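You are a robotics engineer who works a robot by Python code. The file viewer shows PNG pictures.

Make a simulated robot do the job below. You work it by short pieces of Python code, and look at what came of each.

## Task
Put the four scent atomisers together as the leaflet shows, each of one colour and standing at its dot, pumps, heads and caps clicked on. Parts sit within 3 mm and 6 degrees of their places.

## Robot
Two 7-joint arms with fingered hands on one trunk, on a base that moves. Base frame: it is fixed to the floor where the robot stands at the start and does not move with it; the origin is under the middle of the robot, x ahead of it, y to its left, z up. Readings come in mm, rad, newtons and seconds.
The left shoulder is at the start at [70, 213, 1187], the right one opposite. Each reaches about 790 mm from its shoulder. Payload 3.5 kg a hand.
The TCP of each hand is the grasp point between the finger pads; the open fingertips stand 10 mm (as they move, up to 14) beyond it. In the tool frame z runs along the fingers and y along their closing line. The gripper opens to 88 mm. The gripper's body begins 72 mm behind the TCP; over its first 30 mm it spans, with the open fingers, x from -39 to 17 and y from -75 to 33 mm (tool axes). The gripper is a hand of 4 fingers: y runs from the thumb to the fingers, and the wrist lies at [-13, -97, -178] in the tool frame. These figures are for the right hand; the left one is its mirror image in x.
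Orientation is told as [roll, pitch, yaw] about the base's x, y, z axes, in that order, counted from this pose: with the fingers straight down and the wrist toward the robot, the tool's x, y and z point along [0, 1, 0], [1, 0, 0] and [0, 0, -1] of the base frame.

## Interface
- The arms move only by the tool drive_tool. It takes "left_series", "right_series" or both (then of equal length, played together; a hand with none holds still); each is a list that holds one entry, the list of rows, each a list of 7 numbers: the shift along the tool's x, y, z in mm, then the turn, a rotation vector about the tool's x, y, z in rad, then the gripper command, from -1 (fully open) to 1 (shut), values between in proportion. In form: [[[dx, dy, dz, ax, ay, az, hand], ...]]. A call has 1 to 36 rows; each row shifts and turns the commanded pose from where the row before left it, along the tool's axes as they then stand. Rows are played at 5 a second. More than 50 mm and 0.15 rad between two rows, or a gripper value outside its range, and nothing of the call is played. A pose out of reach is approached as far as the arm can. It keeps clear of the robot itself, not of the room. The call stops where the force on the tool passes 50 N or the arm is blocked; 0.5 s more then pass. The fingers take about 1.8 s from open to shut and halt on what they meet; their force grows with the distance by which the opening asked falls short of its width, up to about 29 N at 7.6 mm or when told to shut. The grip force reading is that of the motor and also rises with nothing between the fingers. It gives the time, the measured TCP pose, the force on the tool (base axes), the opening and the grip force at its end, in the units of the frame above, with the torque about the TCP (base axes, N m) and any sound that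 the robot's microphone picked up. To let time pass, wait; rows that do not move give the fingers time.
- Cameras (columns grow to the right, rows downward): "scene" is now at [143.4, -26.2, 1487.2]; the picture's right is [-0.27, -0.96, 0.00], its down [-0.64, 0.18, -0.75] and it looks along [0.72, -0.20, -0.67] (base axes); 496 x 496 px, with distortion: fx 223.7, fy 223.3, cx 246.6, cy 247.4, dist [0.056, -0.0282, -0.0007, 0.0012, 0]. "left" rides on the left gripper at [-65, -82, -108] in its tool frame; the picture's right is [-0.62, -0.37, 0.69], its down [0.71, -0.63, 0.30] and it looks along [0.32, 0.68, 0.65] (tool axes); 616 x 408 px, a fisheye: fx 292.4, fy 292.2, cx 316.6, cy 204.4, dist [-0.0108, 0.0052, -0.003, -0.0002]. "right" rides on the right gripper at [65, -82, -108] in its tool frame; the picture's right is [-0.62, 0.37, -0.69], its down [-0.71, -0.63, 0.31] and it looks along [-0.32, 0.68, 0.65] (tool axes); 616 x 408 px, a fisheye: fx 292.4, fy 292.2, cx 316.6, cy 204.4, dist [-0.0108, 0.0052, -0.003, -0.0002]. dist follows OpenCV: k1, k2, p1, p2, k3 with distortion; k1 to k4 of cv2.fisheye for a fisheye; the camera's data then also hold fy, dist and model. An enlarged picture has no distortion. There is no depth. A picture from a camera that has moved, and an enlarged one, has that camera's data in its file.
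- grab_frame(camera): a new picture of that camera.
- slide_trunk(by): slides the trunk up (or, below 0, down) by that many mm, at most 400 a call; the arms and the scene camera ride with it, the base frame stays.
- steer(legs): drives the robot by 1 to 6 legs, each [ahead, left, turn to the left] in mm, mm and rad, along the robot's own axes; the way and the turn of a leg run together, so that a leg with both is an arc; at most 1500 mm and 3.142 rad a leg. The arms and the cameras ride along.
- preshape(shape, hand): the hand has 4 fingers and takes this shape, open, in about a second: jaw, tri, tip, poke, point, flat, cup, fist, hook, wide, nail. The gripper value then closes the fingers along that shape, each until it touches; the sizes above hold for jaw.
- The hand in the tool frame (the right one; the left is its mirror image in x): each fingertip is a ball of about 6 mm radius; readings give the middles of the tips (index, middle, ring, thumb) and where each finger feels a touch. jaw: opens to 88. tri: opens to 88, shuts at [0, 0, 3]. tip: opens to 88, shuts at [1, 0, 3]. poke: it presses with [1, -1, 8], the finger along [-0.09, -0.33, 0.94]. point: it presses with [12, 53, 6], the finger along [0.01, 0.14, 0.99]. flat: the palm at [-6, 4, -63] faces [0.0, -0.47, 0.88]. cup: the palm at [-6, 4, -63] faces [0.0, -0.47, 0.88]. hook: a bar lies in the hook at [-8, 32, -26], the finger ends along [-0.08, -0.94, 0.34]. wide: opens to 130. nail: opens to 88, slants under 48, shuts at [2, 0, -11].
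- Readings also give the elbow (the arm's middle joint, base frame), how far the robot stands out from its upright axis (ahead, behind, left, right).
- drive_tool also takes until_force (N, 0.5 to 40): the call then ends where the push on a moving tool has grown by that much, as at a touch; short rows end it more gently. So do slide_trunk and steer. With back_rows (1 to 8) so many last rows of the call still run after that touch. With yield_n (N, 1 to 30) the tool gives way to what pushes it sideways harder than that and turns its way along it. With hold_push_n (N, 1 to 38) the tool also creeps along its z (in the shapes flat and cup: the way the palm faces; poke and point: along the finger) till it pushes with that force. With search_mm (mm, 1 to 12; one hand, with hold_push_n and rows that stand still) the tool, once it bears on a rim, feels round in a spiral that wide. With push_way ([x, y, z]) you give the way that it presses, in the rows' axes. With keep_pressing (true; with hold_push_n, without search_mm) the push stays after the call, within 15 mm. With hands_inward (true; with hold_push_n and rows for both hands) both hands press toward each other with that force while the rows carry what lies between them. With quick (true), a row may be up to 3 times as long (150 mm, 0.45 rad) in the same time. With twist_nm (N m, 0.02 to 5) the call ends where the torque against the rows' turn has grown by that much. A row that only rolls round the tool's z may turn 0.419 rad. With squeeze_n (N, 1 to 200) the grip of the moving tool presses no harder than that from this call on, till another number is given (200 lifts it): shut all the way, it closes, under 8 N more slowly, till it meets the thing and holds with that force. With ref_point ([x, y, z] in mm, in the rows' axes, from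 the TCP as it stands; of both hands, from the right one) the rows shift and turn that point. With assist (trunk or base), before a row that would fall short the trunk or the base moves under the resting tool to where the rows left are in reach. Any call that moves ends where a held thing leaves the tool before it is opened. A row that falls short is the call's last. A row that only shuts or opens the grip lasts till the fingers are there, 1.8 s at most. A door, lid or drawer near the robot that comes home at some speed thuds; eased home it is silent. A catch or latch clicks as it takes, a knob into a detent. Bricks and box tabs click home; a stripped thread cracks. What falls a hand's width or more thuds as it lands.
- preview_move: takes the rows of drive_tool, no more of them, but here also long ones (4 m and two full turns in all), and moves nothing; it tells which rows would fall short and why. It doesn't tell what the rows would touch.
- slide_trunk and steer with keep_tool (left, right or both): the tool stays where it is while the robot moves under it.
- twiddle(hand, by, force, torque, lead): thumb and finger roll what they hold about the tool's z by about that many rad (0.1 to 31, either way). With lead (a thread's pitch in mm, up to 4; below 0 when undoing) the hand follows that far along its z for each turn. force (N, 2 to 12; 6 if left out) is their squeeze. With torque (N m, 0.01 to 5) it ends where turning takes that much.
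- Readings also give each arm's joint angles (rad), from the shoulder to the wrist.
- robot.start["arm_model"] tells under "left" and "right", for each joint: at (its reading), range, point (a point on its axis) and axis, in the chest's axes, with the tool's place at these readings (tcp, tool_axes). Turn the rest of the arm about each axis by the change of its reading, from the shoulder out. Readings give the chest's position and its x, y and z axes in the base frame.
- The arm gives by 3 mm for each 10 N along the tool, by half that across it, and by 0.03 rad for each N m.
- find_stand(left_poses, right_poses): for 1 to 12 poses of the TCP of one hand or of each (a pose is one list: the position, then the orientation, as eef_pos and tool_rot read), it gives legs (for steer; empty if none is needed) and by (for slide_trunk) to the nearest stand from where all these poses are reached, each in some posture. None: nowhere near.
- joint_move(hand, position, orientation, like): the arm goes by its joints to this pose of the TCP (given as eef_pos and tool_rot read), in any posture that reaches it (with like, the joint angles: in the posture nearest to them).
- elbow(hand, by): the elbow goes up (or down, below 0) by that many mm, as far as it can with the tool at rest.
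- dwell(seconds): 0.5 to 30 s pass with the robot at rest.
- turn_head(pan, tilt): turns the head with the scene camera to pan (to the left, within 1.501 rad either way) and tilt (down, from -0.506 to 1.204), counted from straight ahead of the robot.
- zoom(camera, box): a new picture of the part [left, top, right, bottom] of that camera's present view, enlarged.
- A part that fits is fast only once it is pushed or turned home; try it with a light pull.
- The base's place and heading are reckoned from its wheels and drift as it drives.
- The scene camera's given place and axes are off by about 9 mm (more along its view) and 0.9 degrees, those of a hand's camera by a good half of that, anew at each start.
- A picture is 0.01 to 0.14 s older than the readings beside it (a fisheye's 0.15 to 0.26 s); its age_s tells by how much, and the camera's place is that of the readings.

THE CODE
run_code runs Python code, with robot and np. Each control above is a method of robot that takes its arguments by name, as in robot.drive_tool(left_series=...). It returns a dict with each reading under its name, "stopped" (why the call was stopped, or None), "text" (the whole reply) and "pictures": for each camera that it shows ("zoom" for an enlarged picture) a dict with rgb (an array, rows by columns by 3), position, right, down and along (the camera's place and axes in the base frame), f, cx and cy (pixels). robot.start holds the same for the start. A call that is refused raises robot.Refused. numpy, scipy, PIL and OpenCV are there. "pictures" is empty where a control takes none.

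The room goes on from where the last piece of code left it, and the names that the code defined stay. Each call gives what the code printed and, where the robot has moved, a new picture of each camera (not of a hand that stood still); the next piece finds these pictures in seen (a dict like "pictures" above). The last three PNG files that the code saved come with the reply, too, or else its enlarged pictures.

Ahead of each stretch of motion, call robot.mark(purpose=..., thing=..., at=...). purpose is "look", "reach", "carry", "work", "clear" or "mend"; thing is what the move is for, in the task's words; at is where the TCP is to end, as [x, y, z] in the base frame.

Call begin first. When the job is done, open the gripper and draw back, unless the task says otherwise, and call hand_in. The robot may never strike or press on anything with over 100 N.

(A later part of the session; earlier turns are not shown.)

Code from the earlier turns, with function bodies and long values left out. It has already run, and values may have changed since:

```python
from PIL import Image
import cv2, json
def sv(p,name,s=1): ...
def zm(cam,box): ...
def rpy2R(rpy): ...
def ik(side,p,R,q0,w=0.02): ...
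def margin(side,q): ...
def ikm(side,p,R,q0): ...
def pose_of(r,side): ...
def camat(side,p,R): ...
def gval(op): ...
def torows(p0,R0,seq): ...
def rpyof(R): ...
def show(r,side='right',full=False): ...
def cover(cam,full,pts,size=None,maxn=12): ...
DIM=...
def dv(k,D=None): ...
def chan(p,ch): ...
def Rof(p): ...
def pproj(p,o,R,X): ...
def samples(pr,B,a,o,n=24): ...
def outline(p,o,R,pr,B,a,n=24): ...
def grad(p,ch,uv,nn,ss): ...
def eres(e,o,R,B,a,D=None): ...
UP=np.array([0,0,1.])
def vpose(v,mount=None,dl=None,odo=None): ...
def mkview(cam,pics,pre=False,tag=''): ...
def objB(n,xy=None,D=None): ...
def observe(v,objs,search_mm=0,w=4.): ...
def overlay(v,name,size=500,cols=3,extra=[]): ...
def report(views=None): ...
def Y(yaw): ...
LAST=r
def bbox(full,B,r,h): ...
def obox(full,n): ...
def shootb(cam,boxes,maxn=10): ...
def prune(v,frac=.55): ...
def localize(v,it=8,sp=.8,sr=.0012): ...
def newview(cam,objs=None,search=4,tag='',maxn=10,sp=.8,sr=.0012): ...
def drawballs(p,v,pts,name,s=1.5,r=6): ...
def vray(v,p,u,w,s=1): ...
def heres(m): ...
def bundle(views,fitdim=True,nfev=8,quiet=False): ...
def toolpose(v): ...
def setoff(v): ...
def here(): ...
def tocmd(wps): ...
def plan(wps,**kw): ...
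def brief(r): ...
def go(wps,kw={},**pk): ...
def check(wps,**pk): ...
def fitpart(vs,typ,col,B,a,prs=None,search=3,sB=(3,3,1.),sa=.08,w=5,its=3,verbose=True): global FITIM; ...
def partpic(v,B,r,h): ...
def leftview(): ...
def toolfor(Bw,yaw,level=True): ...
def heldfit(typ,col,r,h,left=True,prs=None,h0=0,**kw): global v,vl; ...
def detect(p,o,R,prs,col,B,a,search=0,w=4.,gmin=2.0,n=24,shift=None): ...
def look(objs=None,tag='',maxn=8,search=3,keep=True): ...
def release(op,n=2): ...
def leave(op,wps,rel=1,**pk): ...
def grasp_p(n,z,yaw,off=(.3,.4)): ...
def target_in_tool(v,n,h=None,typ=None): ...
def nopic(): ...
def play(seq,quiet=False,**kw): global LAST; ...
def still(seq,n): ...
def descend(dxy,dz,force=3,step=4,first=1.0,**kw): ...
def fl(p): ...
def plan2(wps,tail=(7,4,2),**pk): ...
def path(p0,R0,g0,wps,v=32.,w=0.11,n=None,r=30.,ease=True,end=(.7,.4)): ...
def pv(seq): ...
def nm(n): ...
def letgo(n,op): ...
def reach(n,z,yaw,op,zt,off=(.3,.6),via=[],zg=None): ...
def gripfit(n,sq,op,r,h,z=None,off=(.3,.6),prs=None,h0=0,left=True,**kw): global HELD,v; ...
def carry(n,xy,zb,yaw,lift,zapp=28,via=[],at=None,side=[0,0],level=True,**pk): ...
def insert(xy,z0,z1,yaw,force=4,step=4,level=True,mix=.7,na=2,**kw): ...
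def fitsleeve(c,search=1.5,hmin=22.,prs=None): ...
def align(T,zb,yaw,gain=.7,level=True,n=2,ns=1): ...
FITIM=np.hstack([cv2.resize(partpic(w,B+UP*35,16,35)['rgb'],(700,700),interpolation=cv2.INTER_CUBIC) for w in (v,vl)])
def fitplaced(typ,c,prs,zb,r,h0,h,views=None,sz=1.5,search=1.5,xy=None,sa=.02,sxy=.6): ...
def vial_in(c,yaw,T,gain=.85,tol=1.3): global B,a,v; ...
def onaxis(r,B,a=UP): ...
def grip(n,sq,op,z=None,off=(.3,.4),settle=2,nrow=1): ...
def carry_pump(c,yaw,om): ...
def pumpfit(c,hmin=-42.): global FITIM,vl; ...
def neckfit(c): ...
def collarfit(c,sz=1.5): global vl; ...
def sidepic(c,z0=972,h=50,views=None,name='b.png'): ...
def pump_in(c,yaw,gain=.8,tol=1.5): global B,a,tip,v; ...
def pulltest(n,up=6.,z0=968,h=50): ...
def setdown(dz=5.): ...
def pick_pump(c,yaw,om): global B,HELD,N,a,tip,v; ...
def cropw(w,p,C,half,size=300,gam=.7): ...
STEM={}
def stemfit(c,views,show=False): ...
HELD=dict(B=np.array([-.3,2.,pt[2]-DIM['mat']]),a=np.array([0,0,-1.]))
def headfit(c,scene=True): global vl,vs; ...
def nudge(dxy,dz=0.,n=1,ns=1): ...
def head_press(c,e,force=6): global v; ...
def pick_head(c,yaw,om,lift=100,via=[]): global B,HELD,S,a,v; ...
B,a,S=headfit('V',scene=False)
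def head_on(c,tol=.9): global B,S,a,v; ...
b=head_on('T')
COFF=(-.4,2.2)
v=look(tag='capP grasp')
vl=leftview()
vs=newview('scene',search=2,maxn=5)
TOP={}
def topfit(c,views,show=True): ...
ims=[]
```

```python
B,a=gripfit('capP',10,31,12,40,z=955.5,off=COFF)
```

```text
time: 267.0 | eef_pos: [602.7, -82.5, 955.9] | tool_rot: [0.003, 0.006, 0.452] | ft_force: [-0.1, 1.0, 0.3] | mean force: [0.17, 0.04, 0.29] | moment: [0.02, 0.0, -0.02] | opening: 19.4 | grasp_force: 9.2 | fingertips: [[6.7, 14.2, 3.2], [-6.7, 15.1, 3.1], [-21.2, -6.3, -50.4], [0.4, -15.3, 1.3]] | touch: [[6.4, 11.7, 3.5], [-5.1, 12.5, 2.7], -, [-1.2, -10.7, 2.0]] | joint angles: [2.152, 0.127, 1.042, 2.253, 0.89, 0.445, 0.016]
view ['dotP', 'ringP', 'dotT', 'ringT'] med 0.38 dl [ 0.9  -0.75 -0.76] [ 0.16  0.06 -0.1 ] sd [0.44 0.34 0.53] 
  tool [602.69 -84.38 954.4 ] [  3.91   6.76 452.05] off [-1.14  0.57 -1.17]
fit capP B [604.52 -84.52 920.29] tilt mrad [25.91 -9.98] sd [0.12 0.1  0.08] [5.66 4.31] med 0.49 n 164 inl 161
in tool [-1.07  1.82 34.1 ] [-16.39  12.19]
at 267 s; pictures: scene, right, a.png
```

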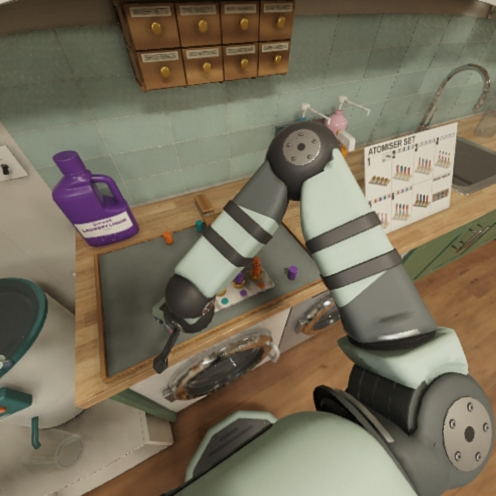

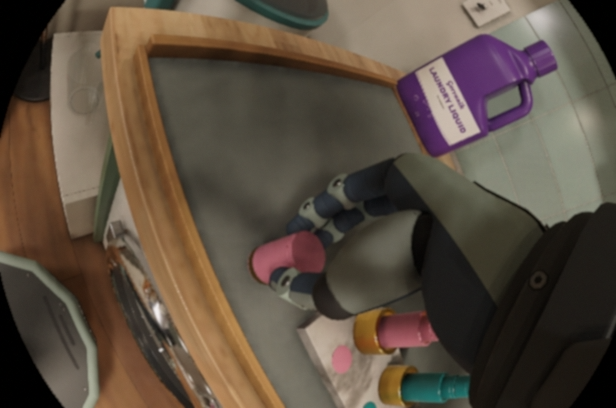

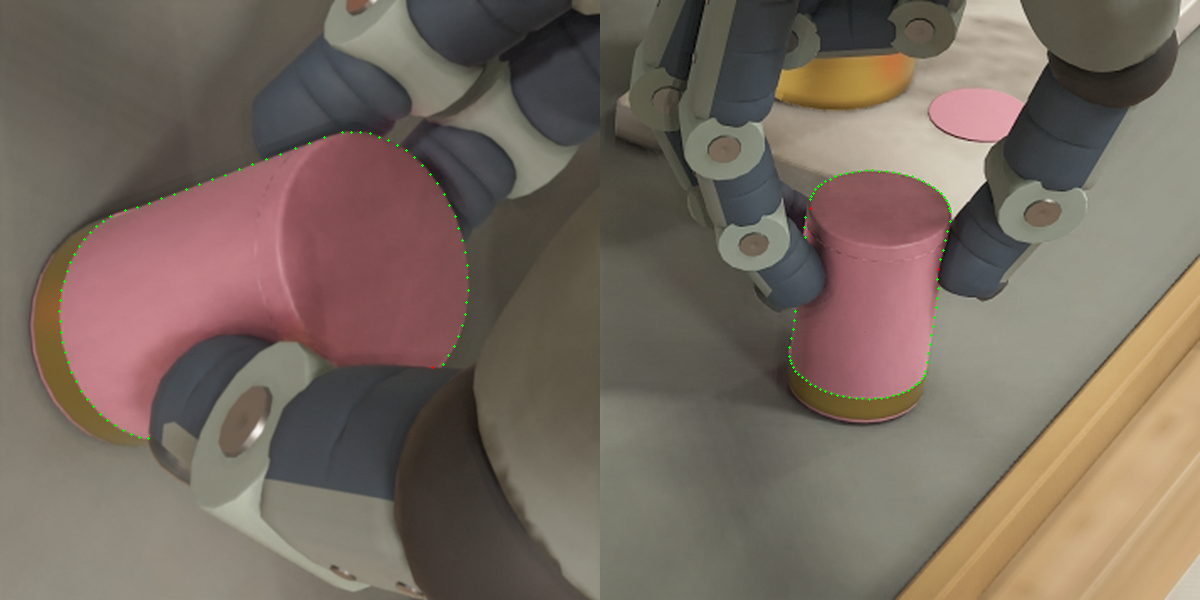

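```python
OM=np.array([-.7,2.2,-1.2])
r=carry('capP',TOP['P'][:2],1019,0.25,112,zapp=14,at=39)
v=look(tag='capP hover'); B,a=heldfit('cap','P',12,40)
im1=FITIM.copy()
Bt,at_=topfit('P',(v,vl)); Image.fromarray(np.vstack([im1,FITIM])).save('a.png'); print(TOP['P'], B-np.r_[TOP['P'][:2],0])
```

```text
time: 269.8 | eef_pos: [650.6, -166.8, 1054.9] | tool_rot: [-0.022, -0.011, 0.249] | ft_force: [0.7, 1.1, -1.1] | moment: [0.02, 0.0, 0.02] | opening: 18.1 | grasp_force: 9.5 | fingertips: [[6.7, 14.2, 3.2], [-7.6, 15.1, 2.9], [-20.5, -3.9, -54.9], [0.4, -15.3, 1.3]] | touch: [[5.5, 10.2, 3.4], [-5.1, 12.1, 2.9], -, [0.3, -10.8, 1.7]] | joint angles: [2.41, 0.422, 1.059, 2.248, 0.99, 0.147, -0.047]
view ['dotP', 'ringP', 'dotT', 'ringT', 'dotV', 'ringV', 'capO'] med 0.34 dl [-0.21 -0.37 -0.81] [ 0.24 -0.44  0.14] sd [0.17 0.36 0.34] 
  tool [ 650.63 -166.43 1053.82] [-22.7  -12.91 247.62] off [-1.45  1.75 -0.44]
fit capP B [ 653.35 -167.43 1020.09] tilt mrad [-26.89  10.53] sd [0.12 0.1  0.08] [6.04 4.22] med 0.42 n 154 inl 153
in tool [-0.88  1.96 33.79] [ -5.9  -10.59]
fit pumpP B [ 653.45 -166.    990.31] tilt mrad [6.55 6.83] sd [0.15 0.13 0.17] [8.53 9.57] med 1.28 n 129 inl 119
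[ 653.49 -165.96  996.3 ] [  -0.13   -1.47 1020.09]
at 270 s; pictures: scene, right, a.png
```

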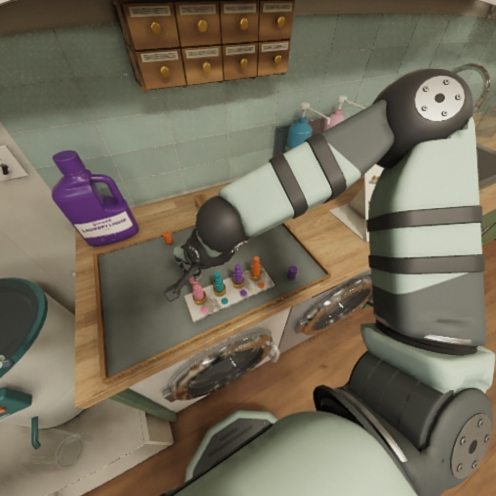

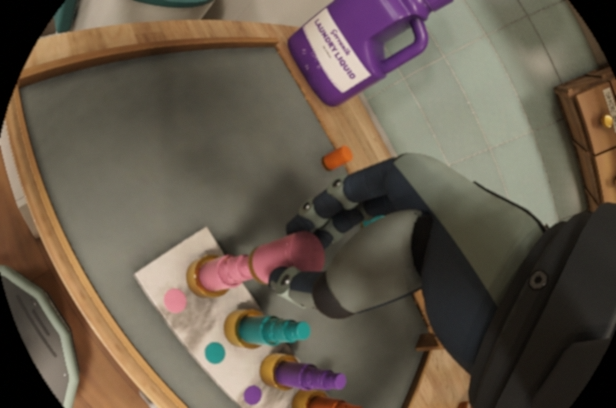

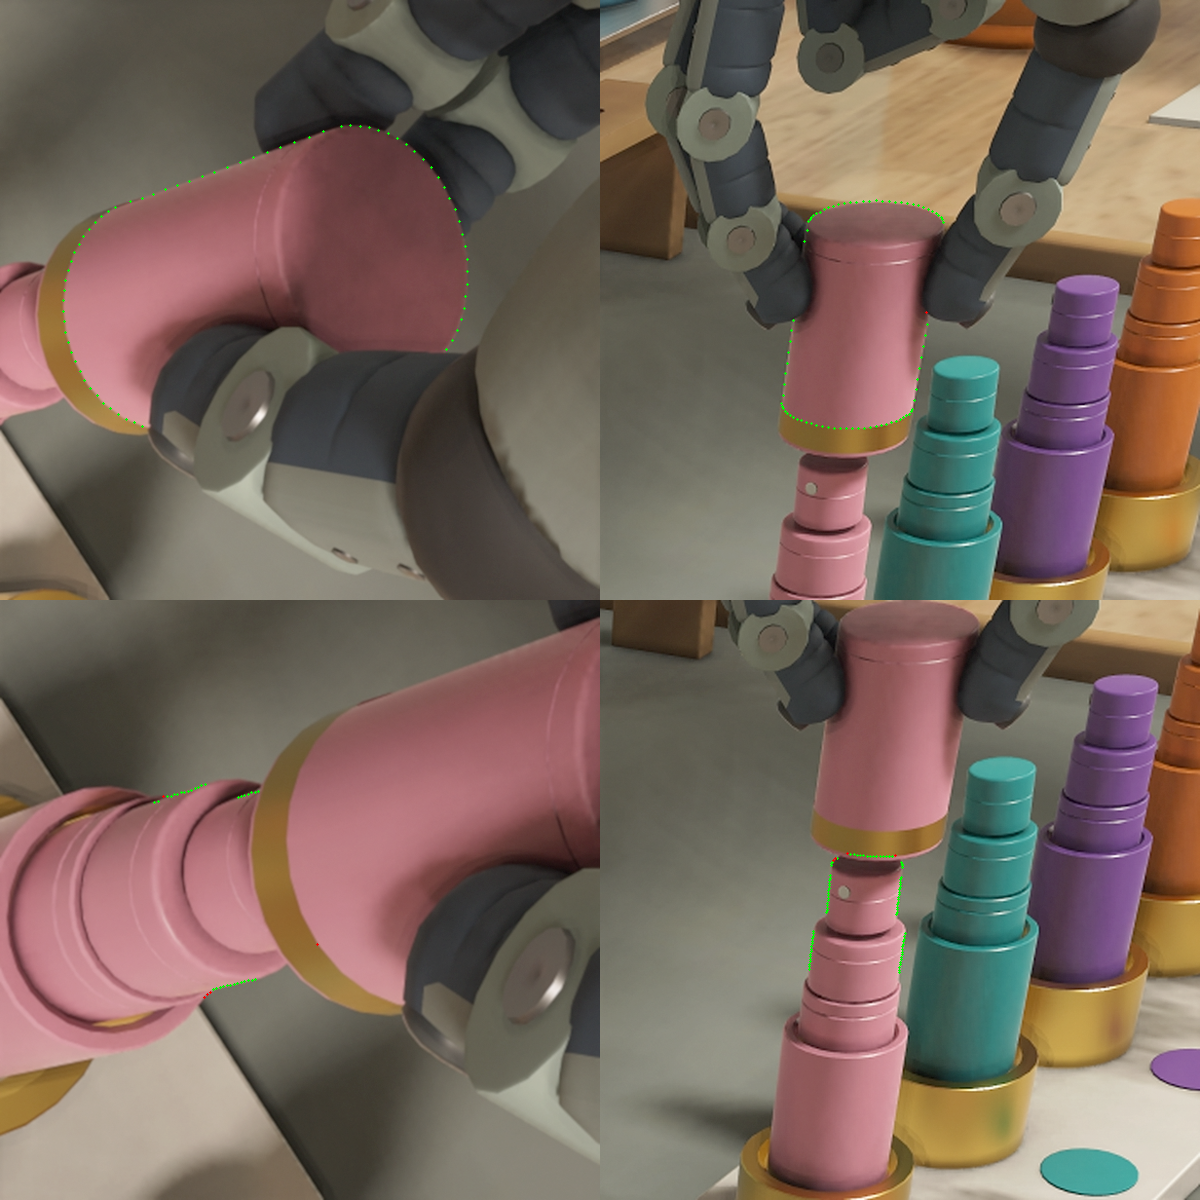

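```python
def lower(T,zb,yaw,gain=.9,n=4,force=3,ns=1):
    p0,R0=here(); p1,R1=toolfor([T[0],T[1],zb],yaw,True)
    Bn=p0+R0@HELD['B']; d=np.array([T[0],T[1]])-Bn[:2]; p1[:2]-=(1-gain)*d
    pm=p1.copy(); pm[2]=p0[2]-(p0[2]-p1[2])*.3
    seq=plan([(pm,R1,None)],n=1)
    q,Q,g=seq[-1]; seq+=[(q-UP*(pm[2]-p1[2])*(i+1)/(n-1),Q,g) for i in range(n-1)]
    return play(still(seq,ns),until_force=force)
TP=np.array([653.6,-166.5])
r=lower(TP,1006,0.25)
v=look(tag='capP low'); B,a=heldfit('cap','P',12,40); print(B[:2]-TP)
```

```text
time: 271.3 | eef_pos: [651.7, -164.4, 1039.0] | tool_rot: [-0.006, 0.003, 0.248] | ft_force: [0.7, -0.5, -0.1] | moment: [0.0, -0.02, -0.01] | opening: 18.1 | grasp_force: 9.1 | fingertips: [[6.7, 14.2, 3.2], [-7.6, 15.1, 2.9], [-20.5, -3.9, -54.9], [0.4, -15.3, 1.3]] | touch: [[6.1, 10.5, 3.2], [-4.8, 11.5, 3.0], -, [0.1, -11.2, 2.1]] | joint angles: [2.372, 0.422, 1.04, 2.243, 0.965, 0.176, -0.054]
view ['dotP', 'ringP', 'dotT', 'ringT', 'dotV', 'ringV', 'capO'] med 0.33 dl [ 0.65  0.09 -1.35] [-1.47  0.58  0.51] sd [0.16 0.33 0.34] 
  tool [ 651.8  -164.16 1038.37] [ -4.06   2.54 247.45] off [-1.41  3.54 -1.87]
fit capP B [ 653.88 -164.7  1004.48] tilt mrad [-1.14 -6.24] sd [0.12 0.1  0.08] [6.11 4.23] med 0.34 n 156 inl 154
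in tool [-0.9   1.97 33.89] [-9.83 -5.17]
[0.28 1.8 ]
at 271 s; pictures: scene, right, a.png
```

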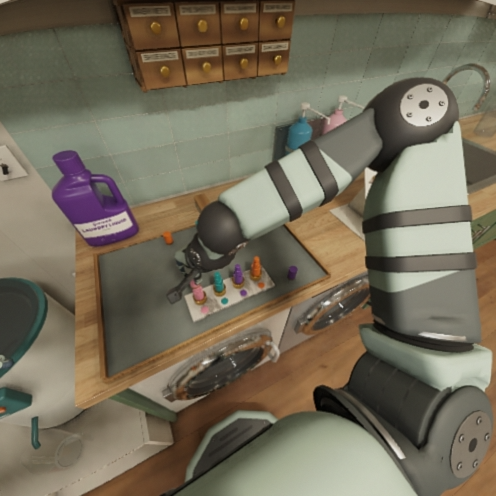

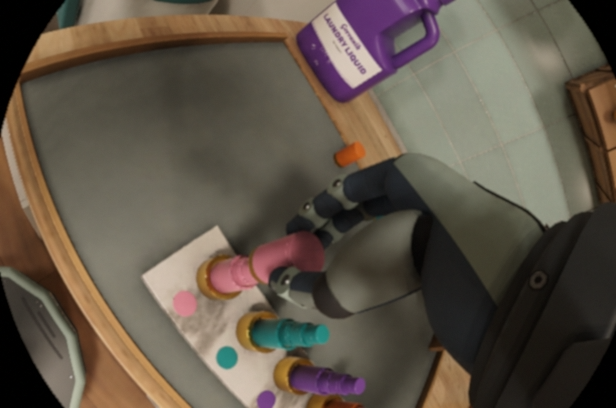

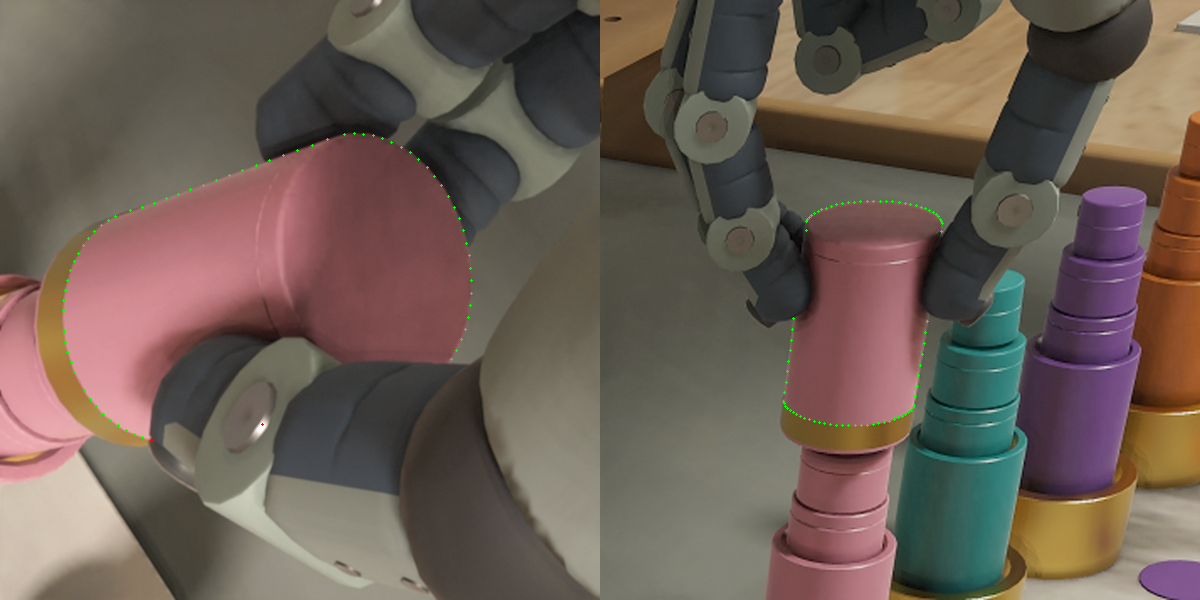

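```python
robot.mark(purpose='work',thing=nm('capP'),at=fl(here()[0]-[0,0,24.5]))
r=descend([-.3,-1.6],28,force=7,step=3,first=.3)
print(LAST['stopped'], 'snap' in LAST['text'])
v=look(tag='capP pressed'); B,a=heldfit('cap','P',12,40); print(B[:2]-TP)
```

```text
time: 273.9 | eef_pos: [651.6, -168.2, 1013.6] | tool_rot: [-0.003, -0.001, 0.251] | ft_force: [-0.4, 0.0, 4.6] | moment: [0.0, -0.01, 0.03] | opening: 18.4 | grasp_force: 10.3 | fingertips: [[6.7, 14.2, 3.2], [-7.6, 15.1, 2.9], [-20.5, -3.9, -54.9], [0.4, -15.3, 1.3]] | touch: [[6.1, 11.4, 2.8], [-5.6, 11.2, 3.3], -, [-0.4, -11.2, 2.1]] | joint angles: [2.297, 0.419, 1.019, 2.255, 0.958, 0.271, -0.056] | heard: snap
None True
view ['dotP', 'ringP', 'dotT', 'ringT', 'ringV', 'capO', 'dotV'] med 0.36 dl [-0.66  0.81  0.44] [-1.1  -0.39 -0.23] sd [0.13 0.29 0.31] 
  tool [ 651.49 -166.95 1013.78] [ -3.95  -0.33 247.47] off [-1.42  2.35  1.55]
fit capP B [ 653.43 -167.22  980.61] tilt mrad [  2.78 -13.58] sd [0.12 0.1  0.09] [6.08 4.4 ] med 0.34 n 155 inl 153
in tool [-0.61  1.8  33.17] [-17.79  -0.3 ]
[-0.17 -0.72]
at 274 s; pictures: scene, right, a.png
```

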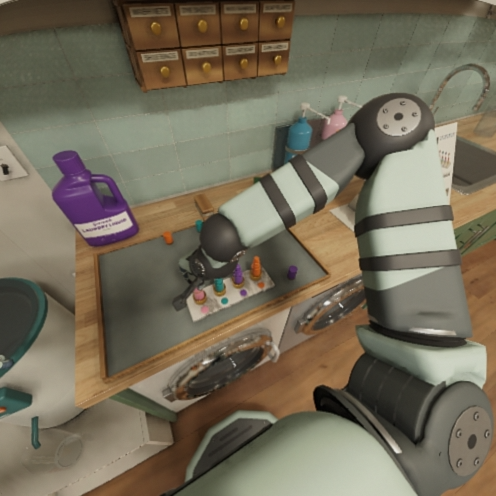

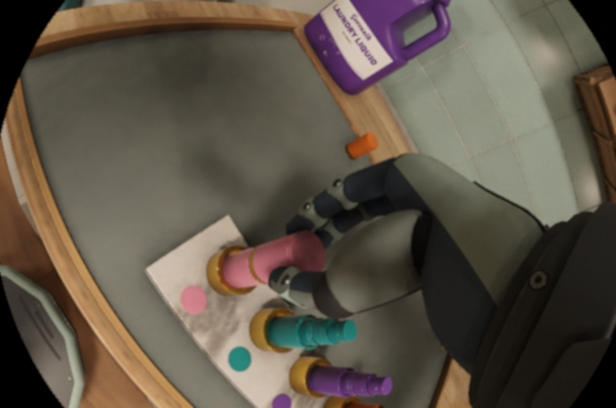

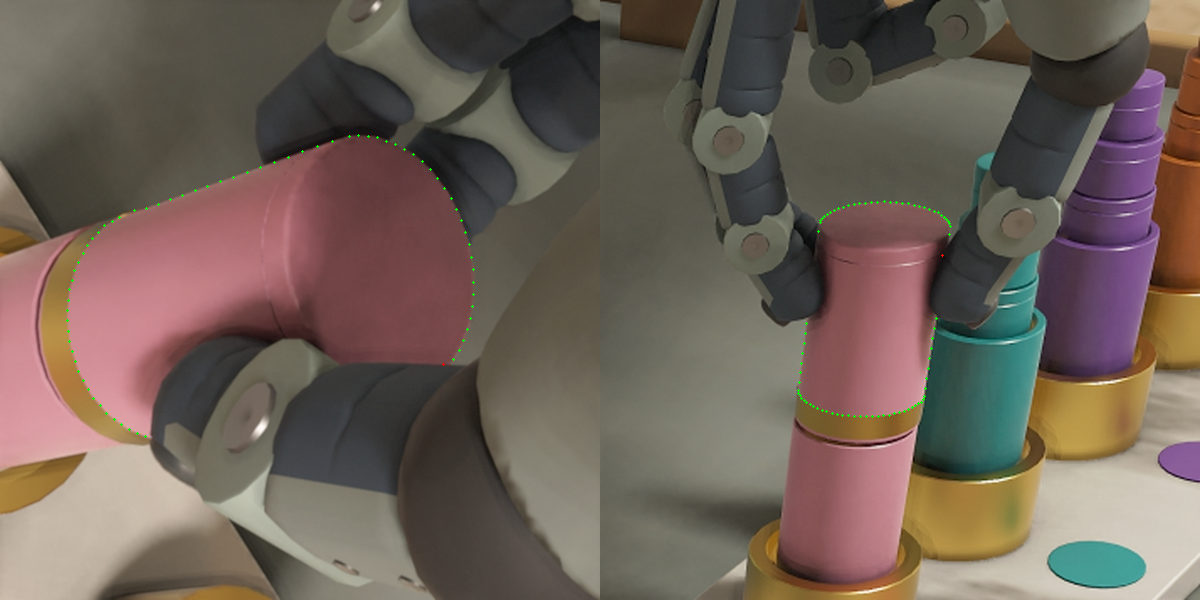

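```python
pulltest('capP',8.,z0=940,h=80)
```

```text
time: 274.6 | eef_pos: [651.1, -165.8, 1018.6] | tool_rot: [-0.005, 0.005, 0.251] | ft_force: [0.9, -0.2, -0.5] | moment: [0.02, -0.01, -0.01] | opening: 18.4 | grasp_force: 10.0 | fingertips: [[6.7, 14.2, 3.2], [-7.6, 15.1, 2.9], [-20.5, -3.9, -54.9], [0.4, -15.3, 1.3]] | touch: [[5.1, 10.8, 3.2], [-5.0, 12.3, 3.3], -, [0.4, -11.6, 1.7]] | joint angles: [2.313, 0.419, 1.026, 2.253, 0.963, 0.246, -0.054]
at 275 s; pictures: scene, right, a.png
```

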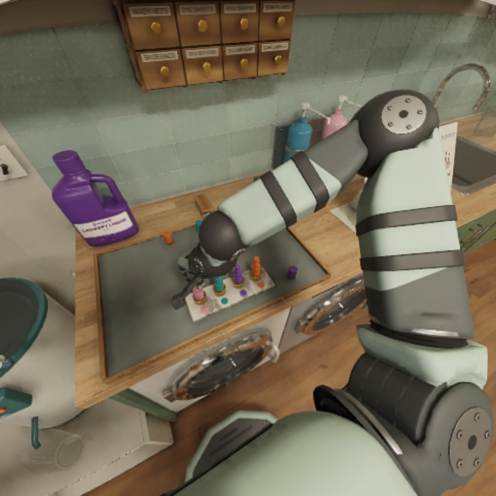

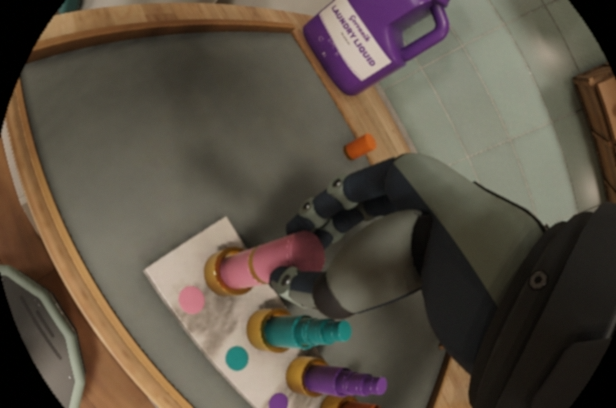

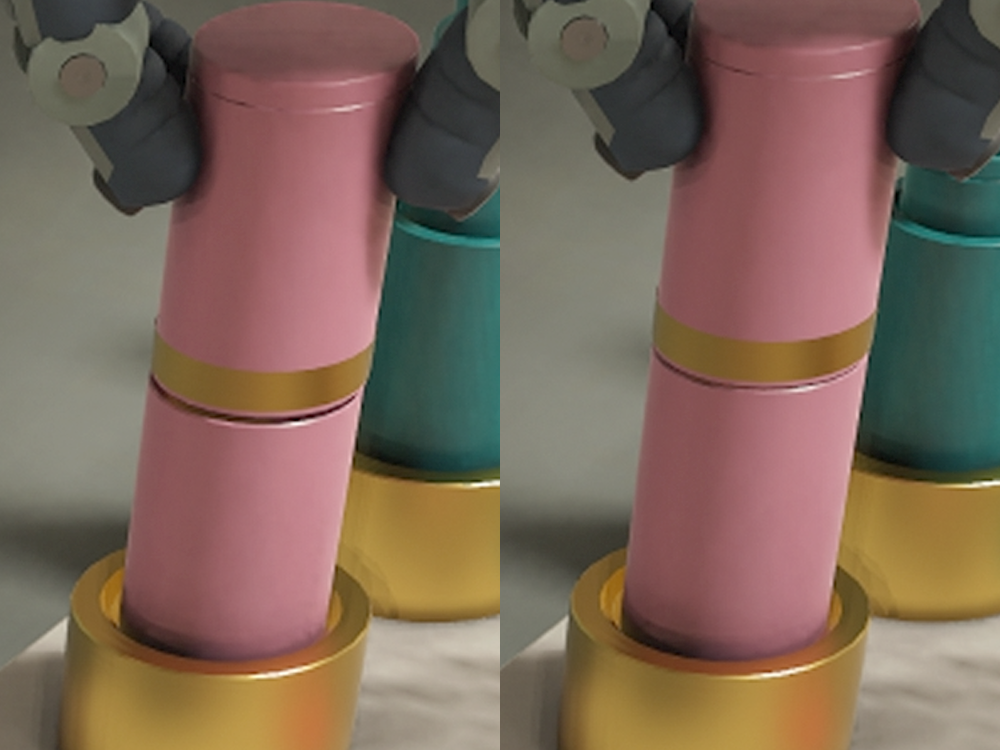

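```python
setdown(5.5); letgo('capP',36)
sv(zm('left',[285,75,385,155]),'a.png'); 
sv(zm('right',[300,100,420,220]),'b.png'); print(LAST['right_eef_pos'] if 'right_eef_pos' in LAST else LAST.keys())
```

```text
time: 275.6 | eef_pos: [650.9, -167.0, 1013.1] | tool_rot: [-0.005, 0.003, 0.251] | ft_force: [-0.6, 0.2, 0.8] | moment: [-0.03, 0.01, -0.01] | opening: 18.4 | grasp_force: 10.2 | fingertips: [[6.7, 14.2, 3.2], [-7.6, 15.1, 2.9], [-20.5, -3.9, -54.9], [0.4, -15.3, 1.3]] | touch: [[6.1, 10.6, 2.4], [-4.6, 12.0, 3.4], -, [-0.5, -10.8, 1.4]] | joint angles: [2.302, 0.414, 1.019, 2.251, 0.958, 0.264, -0.052]
[650.6, -166.6, 1013.5]
at 277 s; pictures: scene, right, a.png, b.png
```

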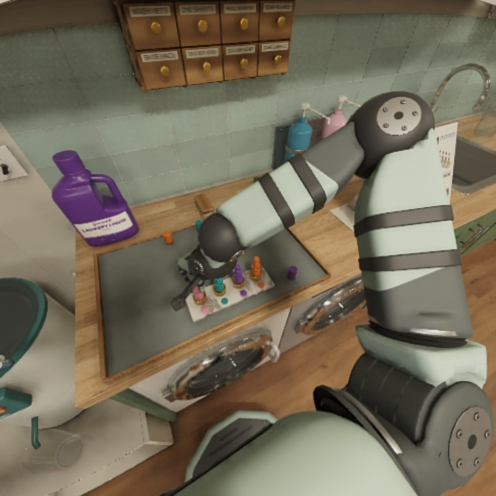

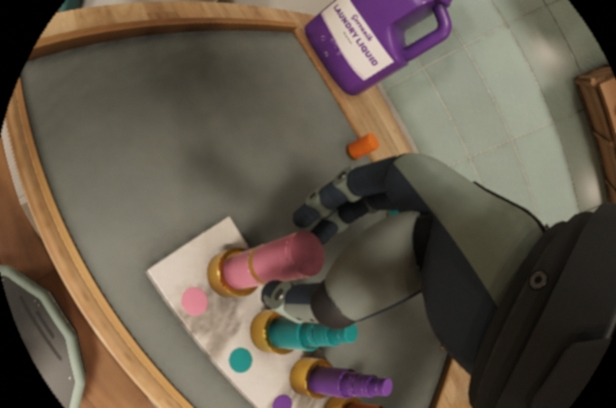

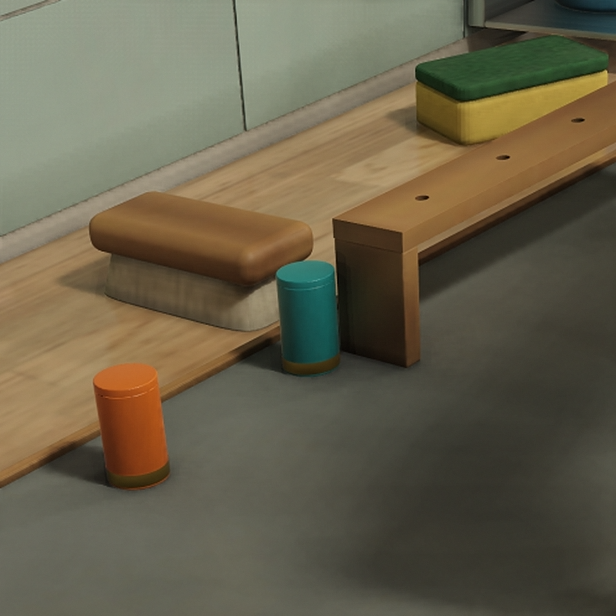

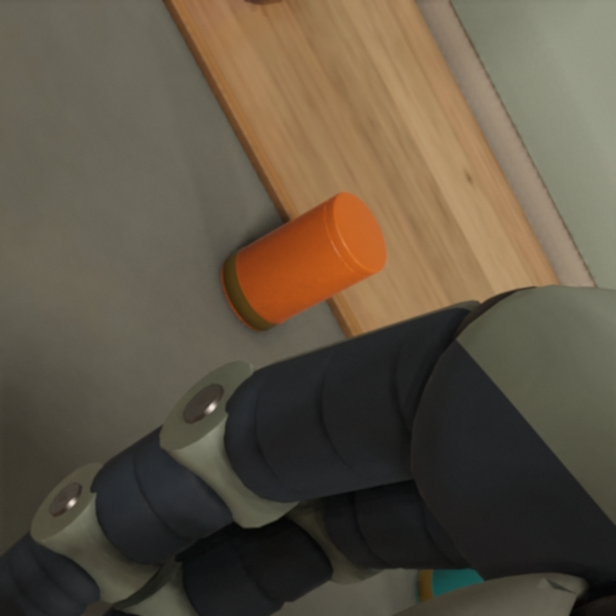

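```python
OM=np.array([.5,2.8,-1.])
r=reach('capO',958,0.3,39,1052,off=COFF,zg=1005)
v=look(tag='capO round'); print(target_in_tool(v,'capO'))
def standfit(n,r=12,h=40,left=True):
    global vl
    B=objB(n); vs=[(v,partpic(v,B,r,h))]
    if left: vl=leftview(); vs.append((vl,partpic(vl,B,r,h)))
    B,a=fitpart(vs,n[:-1],n[-1],B,UP,sa=.005); Image.fromarray(FITIM).save('a.png'); return B
Bs=standfit('capO'); pt,Rt=toolpose(v); print(Rt.T@(np.r_[Bs[:2],pt[2]]-pt))
```

```text
time: 280.5 | eef_pos: [904.1, -148.4, 957.2] | tool_rot: [0.004, 0.011, 0.306] | ft_force: [0.6, -0.5, 0.6] | moment: [0.01, 0.01, 0.02] | opening: 39.1 | grasp_force: 0.1 | fingertips: [[8.3, 24.5, 3.0], [-7.5, 26.2, 3.2], [-21.0, -6.2, -46.7], [-0.1, -26.2, 1.9]] | joint angles: [1.827, 0.037, 0.81, 0.864, 0.579, -0.25, -0.74]
view ['capO', 'capT'] med 0.64 dl [0.27 0.43 2.63] [-0.75 -0.36  0.03] sd [0.38 0.22 0.31] 
  tool [ 904.63 -150.14  958.12] [  3.78   7.64 303.78] off [-1.69  1.9  -0.88]
[-0.2   4.56 -0.04]
fit capO B [ 909.09 -148.97  919.92] tilt mrad [-0.89 -1.13] sd [0.12 0.08 0.14] [3.94 2.92] med 0.46 n 177 inl 175
[-0.21  4.61 -0.04]
at 281 s; pictures: scene, right, a.png
```

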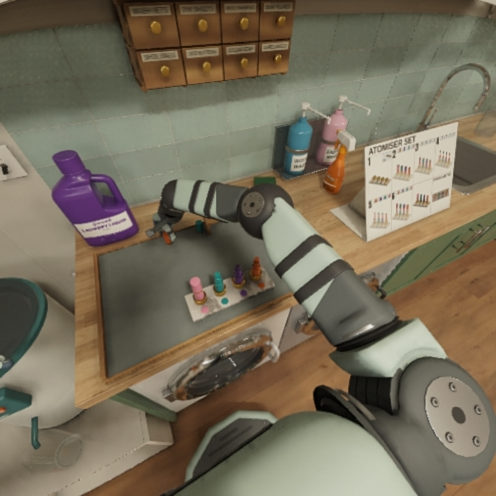

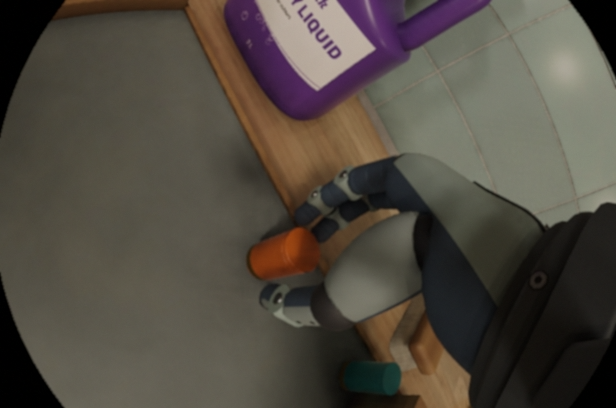

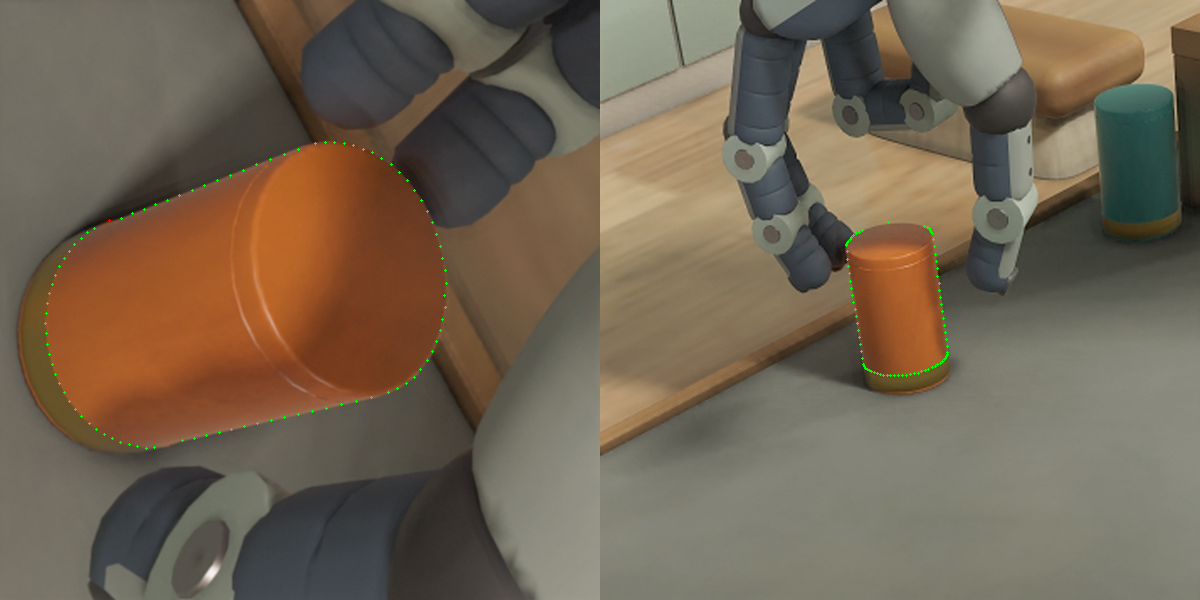

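```python
COFF=(-.7,2.1)
B,a=gripfit('capO',10,31,12,40,z=955.5,off=COFF)
vO=v; pO1=zm('right',[320,270,456,406]); pO2=zm('left',[290,80,370,140]); vlO=vl
sv(pO1,'b.png',1.5); sv(pO2,'c.png',1.5); print(pO1['rgb'].shape,pO2['rgb'].shape)
```

```text
time: 282.7 | eef_pos: [905.3, -148.2, 955.8] | tool_rot: [0.004, 0.011, 0.306] | ft_force: [-0.3, -0.3, 0.5] | mean force: [0.0, 0.07, 0.14] | moment: [0.02, 0.02, 0.03] | opening: 18.3 | grasp_force: 10.0 | fingertips: [[6.9, 13.9, 3.7], [-7.2, 13.3, 3.8], [-21.3, -5.5, -51.8], [-0.9, -15.0, 2.1]] | touch: [[4.4, 11.0, 2.8], [-6.7, 11.5, 3.7], -, [1.0, -11.6, 2.3]] | joint angles: [1.815, 0.023, 0.803, 0.834, 0.576, -0.262, -0.742]
view ['capT'] med 0.59 dl [-0.86 -0.52  0.83] [-0.95  0.26 -0.72] sd [0.57 0.54 0.53] 
  tool [ 906.6  -148.16  954.91] [  7.13   7.53 303.67] off [-1.92  2.67 -1.49]
fit capO B [ 908.45 -149.46  920.06] tilt mrad [32.33 19.67] sd [0.14 0.11 0.19] [8.93 4.54] med 0.65 n 143 inl 134
in tool [-2.05  1.64 34.83] [16.22 29.2 ]
(616, 616, 3) (616, 616, 3)
at 283 s; pictures: scene, right, a.png, b.png, c.png
```

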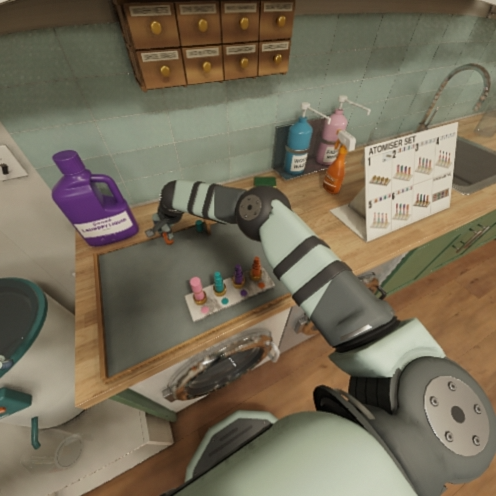

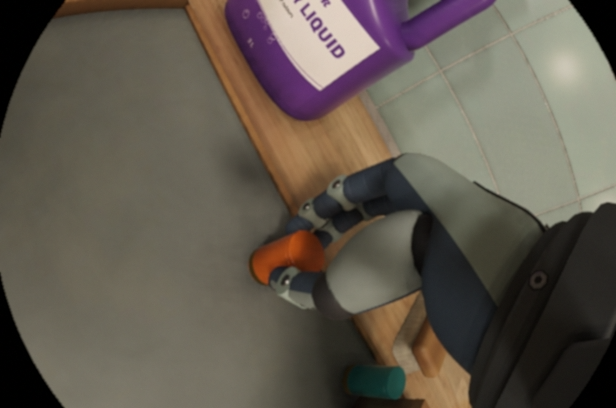

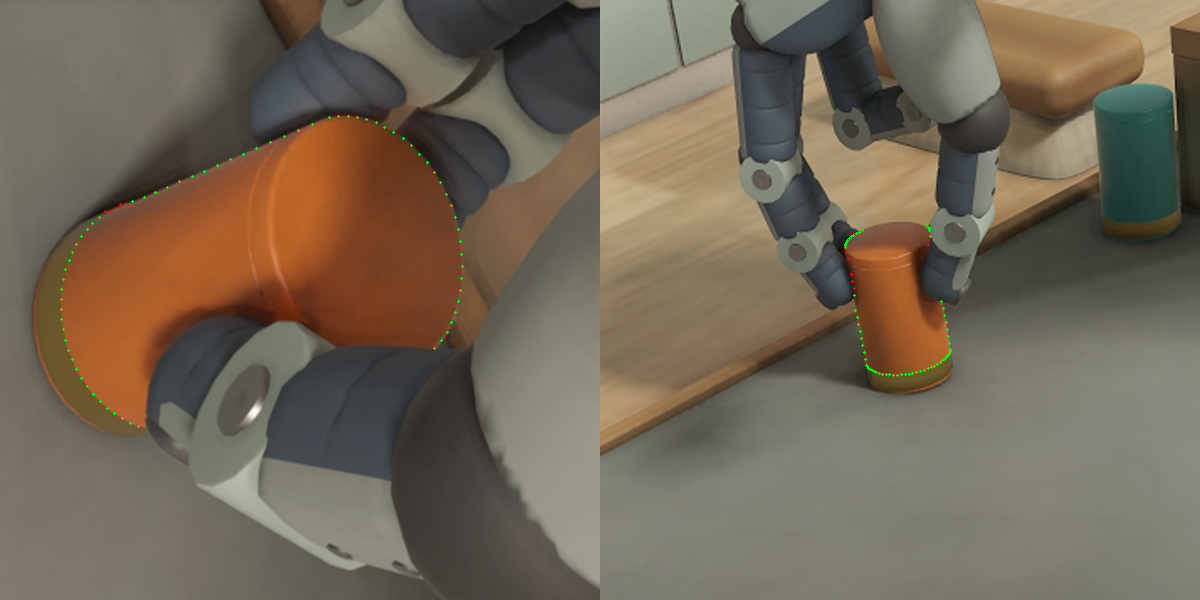

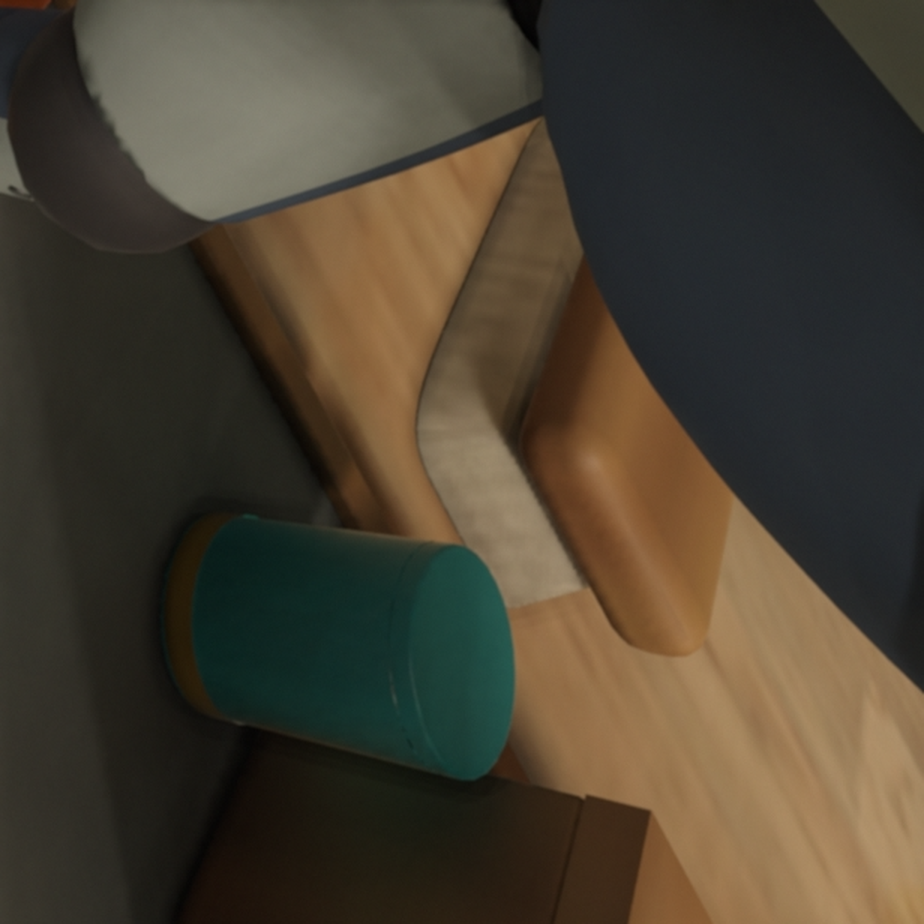

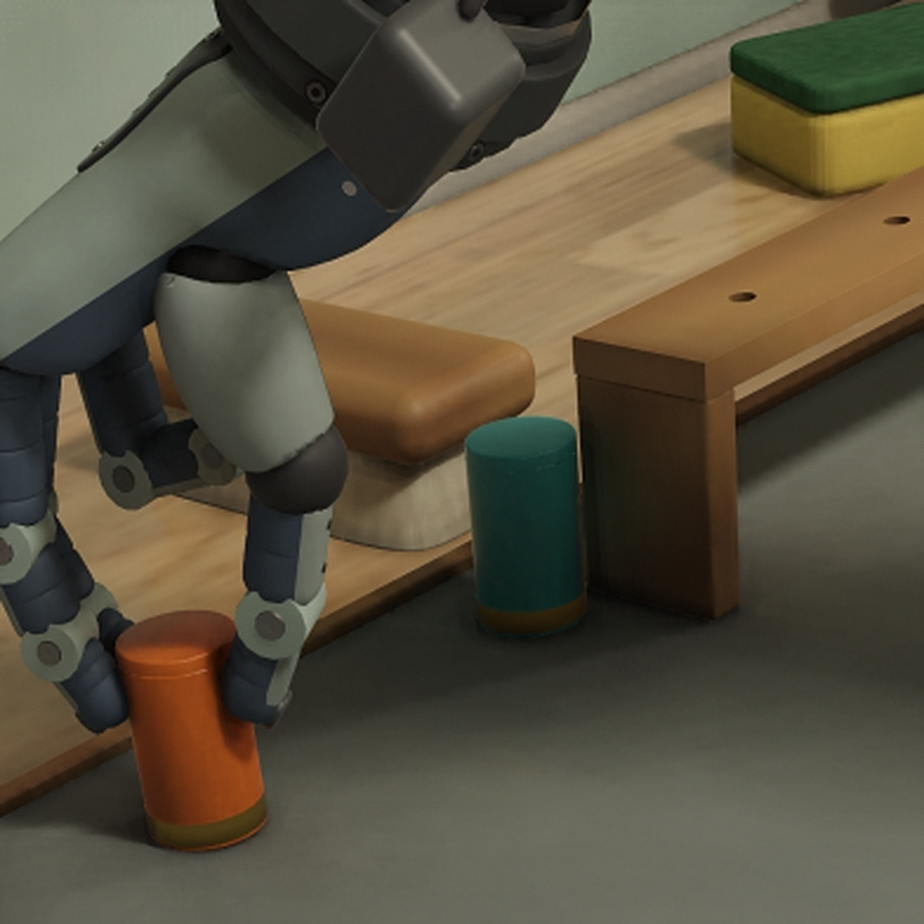

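```python
def rayw(w,p,uv,s=1.5):
    o,R=vpose(w)
    # invert pproj numerically
    from scipy.optimize import least_squares
    u=(np.array(uv,float)+.5)/s-.5
    d0=np.array(p['along'])
    e1=np.array(p['right']); e2=np.array(p['down'])
    f=lambda x: pproj(p,o,R,(o+300*(d0+x[0]*e1+x[1]*e2))[None])[0][0]-u
    x=least_squares(f,[0,0]).x; d=d0+x[0]*e1+x[1]*e2; return o,d/np.linalg.norm(d)
def tri2(r1,r2):
    A=np.zeros((3,3)); b=np.zeros(3)
    for o,d in (r1,r2): M=np.eye(3)-np.outer(d,d); A+=M; b+=M@o
    X=np.linalg.solve(A,b); return X,[np.linalg.norm(np.cross(X-o,d)) for o,d in (r1,r2)]
for n,u1,u2 in [('brush near',(595,460),(412,408)),('brush right',(690,635),(523,365)),('rack back top',(652,812),(574,338)),('capT top',(460,660),(521,438)),('brush bristle',(420,430),(412,549))]:
    print(n,*tri2(rayw(vO,pO1,u1),rayw(vlO,pO2,u2)))
def onz(r,z): o,d=r; return o+d*(z-o[2])/d[2]
print('rack front top',onz(rayw(vlO,pO2,(706,363)),976),'rack back',onz(rayw(vlO,pO2,(574,338)),976), 'leg foot',onz(rayw(vlO,pO2,(715,618)),920))
```

```text
brush near [ 986.97 -303.02  939.62] [np.float64(0.31428957525200835), np.float64(0.3142895752520162)]
brush right [ 997.52 -355.57  931.32] [np.float64(0.38040231806029917), np.float64(0.38040231806028135)]
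rack back top [ 916.7  -280.49  973.5 ] [np.float64(0.17577061669009889), np.float64(0.1757706166903943)]
capT top [ 916.05 -260.45  958.76] [np.float64(0.028798275487318798), np.float64(0.028798275487228218)]
brush bristle [ 987.19 -298.92  906.56] [np.float64(0.40401475299486), np.float64(0.4040147529948266)]
rack front top [ 876.85 -274.44  976.  ] rack back [ 911.72 -274.46  976.  ] leg foot [ 878.51 -276.95  920.  ]
at 283 s; pictures: none, as the robot has not moved
```

```python
def hovercap(c,yaw,lift=112,zb=1019,via=[]):
    global v,B,a
    r=carry('cap'+c,TOP[c][:2],zb,yaw,lift,zapp=14,at=39,via=via)
    v=look(tag='cap'+c+' hover'); B,a=heldfit('cap',c,12,40)
    im1=FITIM.copy(); T0=TOP[c].copy()
    Bt,at_=topfit(c,(v,vl)); Image.fromarray(np.vstack([im1,FITIM])).save('a.png'); print(T0,TOP[c], B-np.r_[TOP[c][:2],0])
OM=np.array([-1.2,2.6,-1.])
a0=HELD['a'].copy(); a0[:2]*=.4; HELD['a']=a0/np.linalg.norm(a0)
hovercap('O',0.2)
```

```text
time: 286.8 | eef_pos: [647.9, -334.3, 1054.4] | tool_rot: [0.004, -0.012, 0.199] | ft_force: [-0.5, 0.3, 0.1] | moment: [-0.01, 0.0, 0.03] | opening: 18.2 | grasp_force: 10.1 | fingertips: [[6.9, 13.9, 3.7], [-7.2, 13.3, 3.8], [-21.1, -4.3, -54.5], [-0.9, -15.0, 2.1]] | touch: [[5.0, 10.8, 3.3], [-6.7, 10.9, 3.6], -, [1.2, -11.1, 1.7]] | joint angles: [2.599, 1.056, 0.799, 2.325, 1.007, 0.105, -0.579]
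view ['dotV', 'dotO', 'dotT', 'ringV', 'ringO', 'ringT', 'dotP', 'ringP', 'capV', 'capT'] med 0.38 dl [0.44 1.26 1.74] [-1.37 -0.07  0.8 ] sd [0.09 0.22 0.09] 
  tool [ 648.42 -333.24 1055.92] [  3.83 -13.   198.32] off [-0.48  1.95  1.1 ]
fit capO B [ 650.29 -334.4  1021.39] tilt mrad [23.35  3.69] sd [0.14 0.11 0.09] [6.96 4.59] med 0.72 n 157 inl 152
in tool [-1.63  1.15 34.55] [ 2.84 36.61]
fit pumpO B [ 649.71 -333.6   990.87] tilt mrad [-2.04 -0.27] sd [0.15 0.13 0.13] [9.04 9.47] med 0.65 n 130 inl 115
[ 650.07 -333.97  996.27] [ 649.7  -333.6   996.87] [   0.59   -0.8  1021.39]
at 287 s; pictures: scene, right, a.png
```

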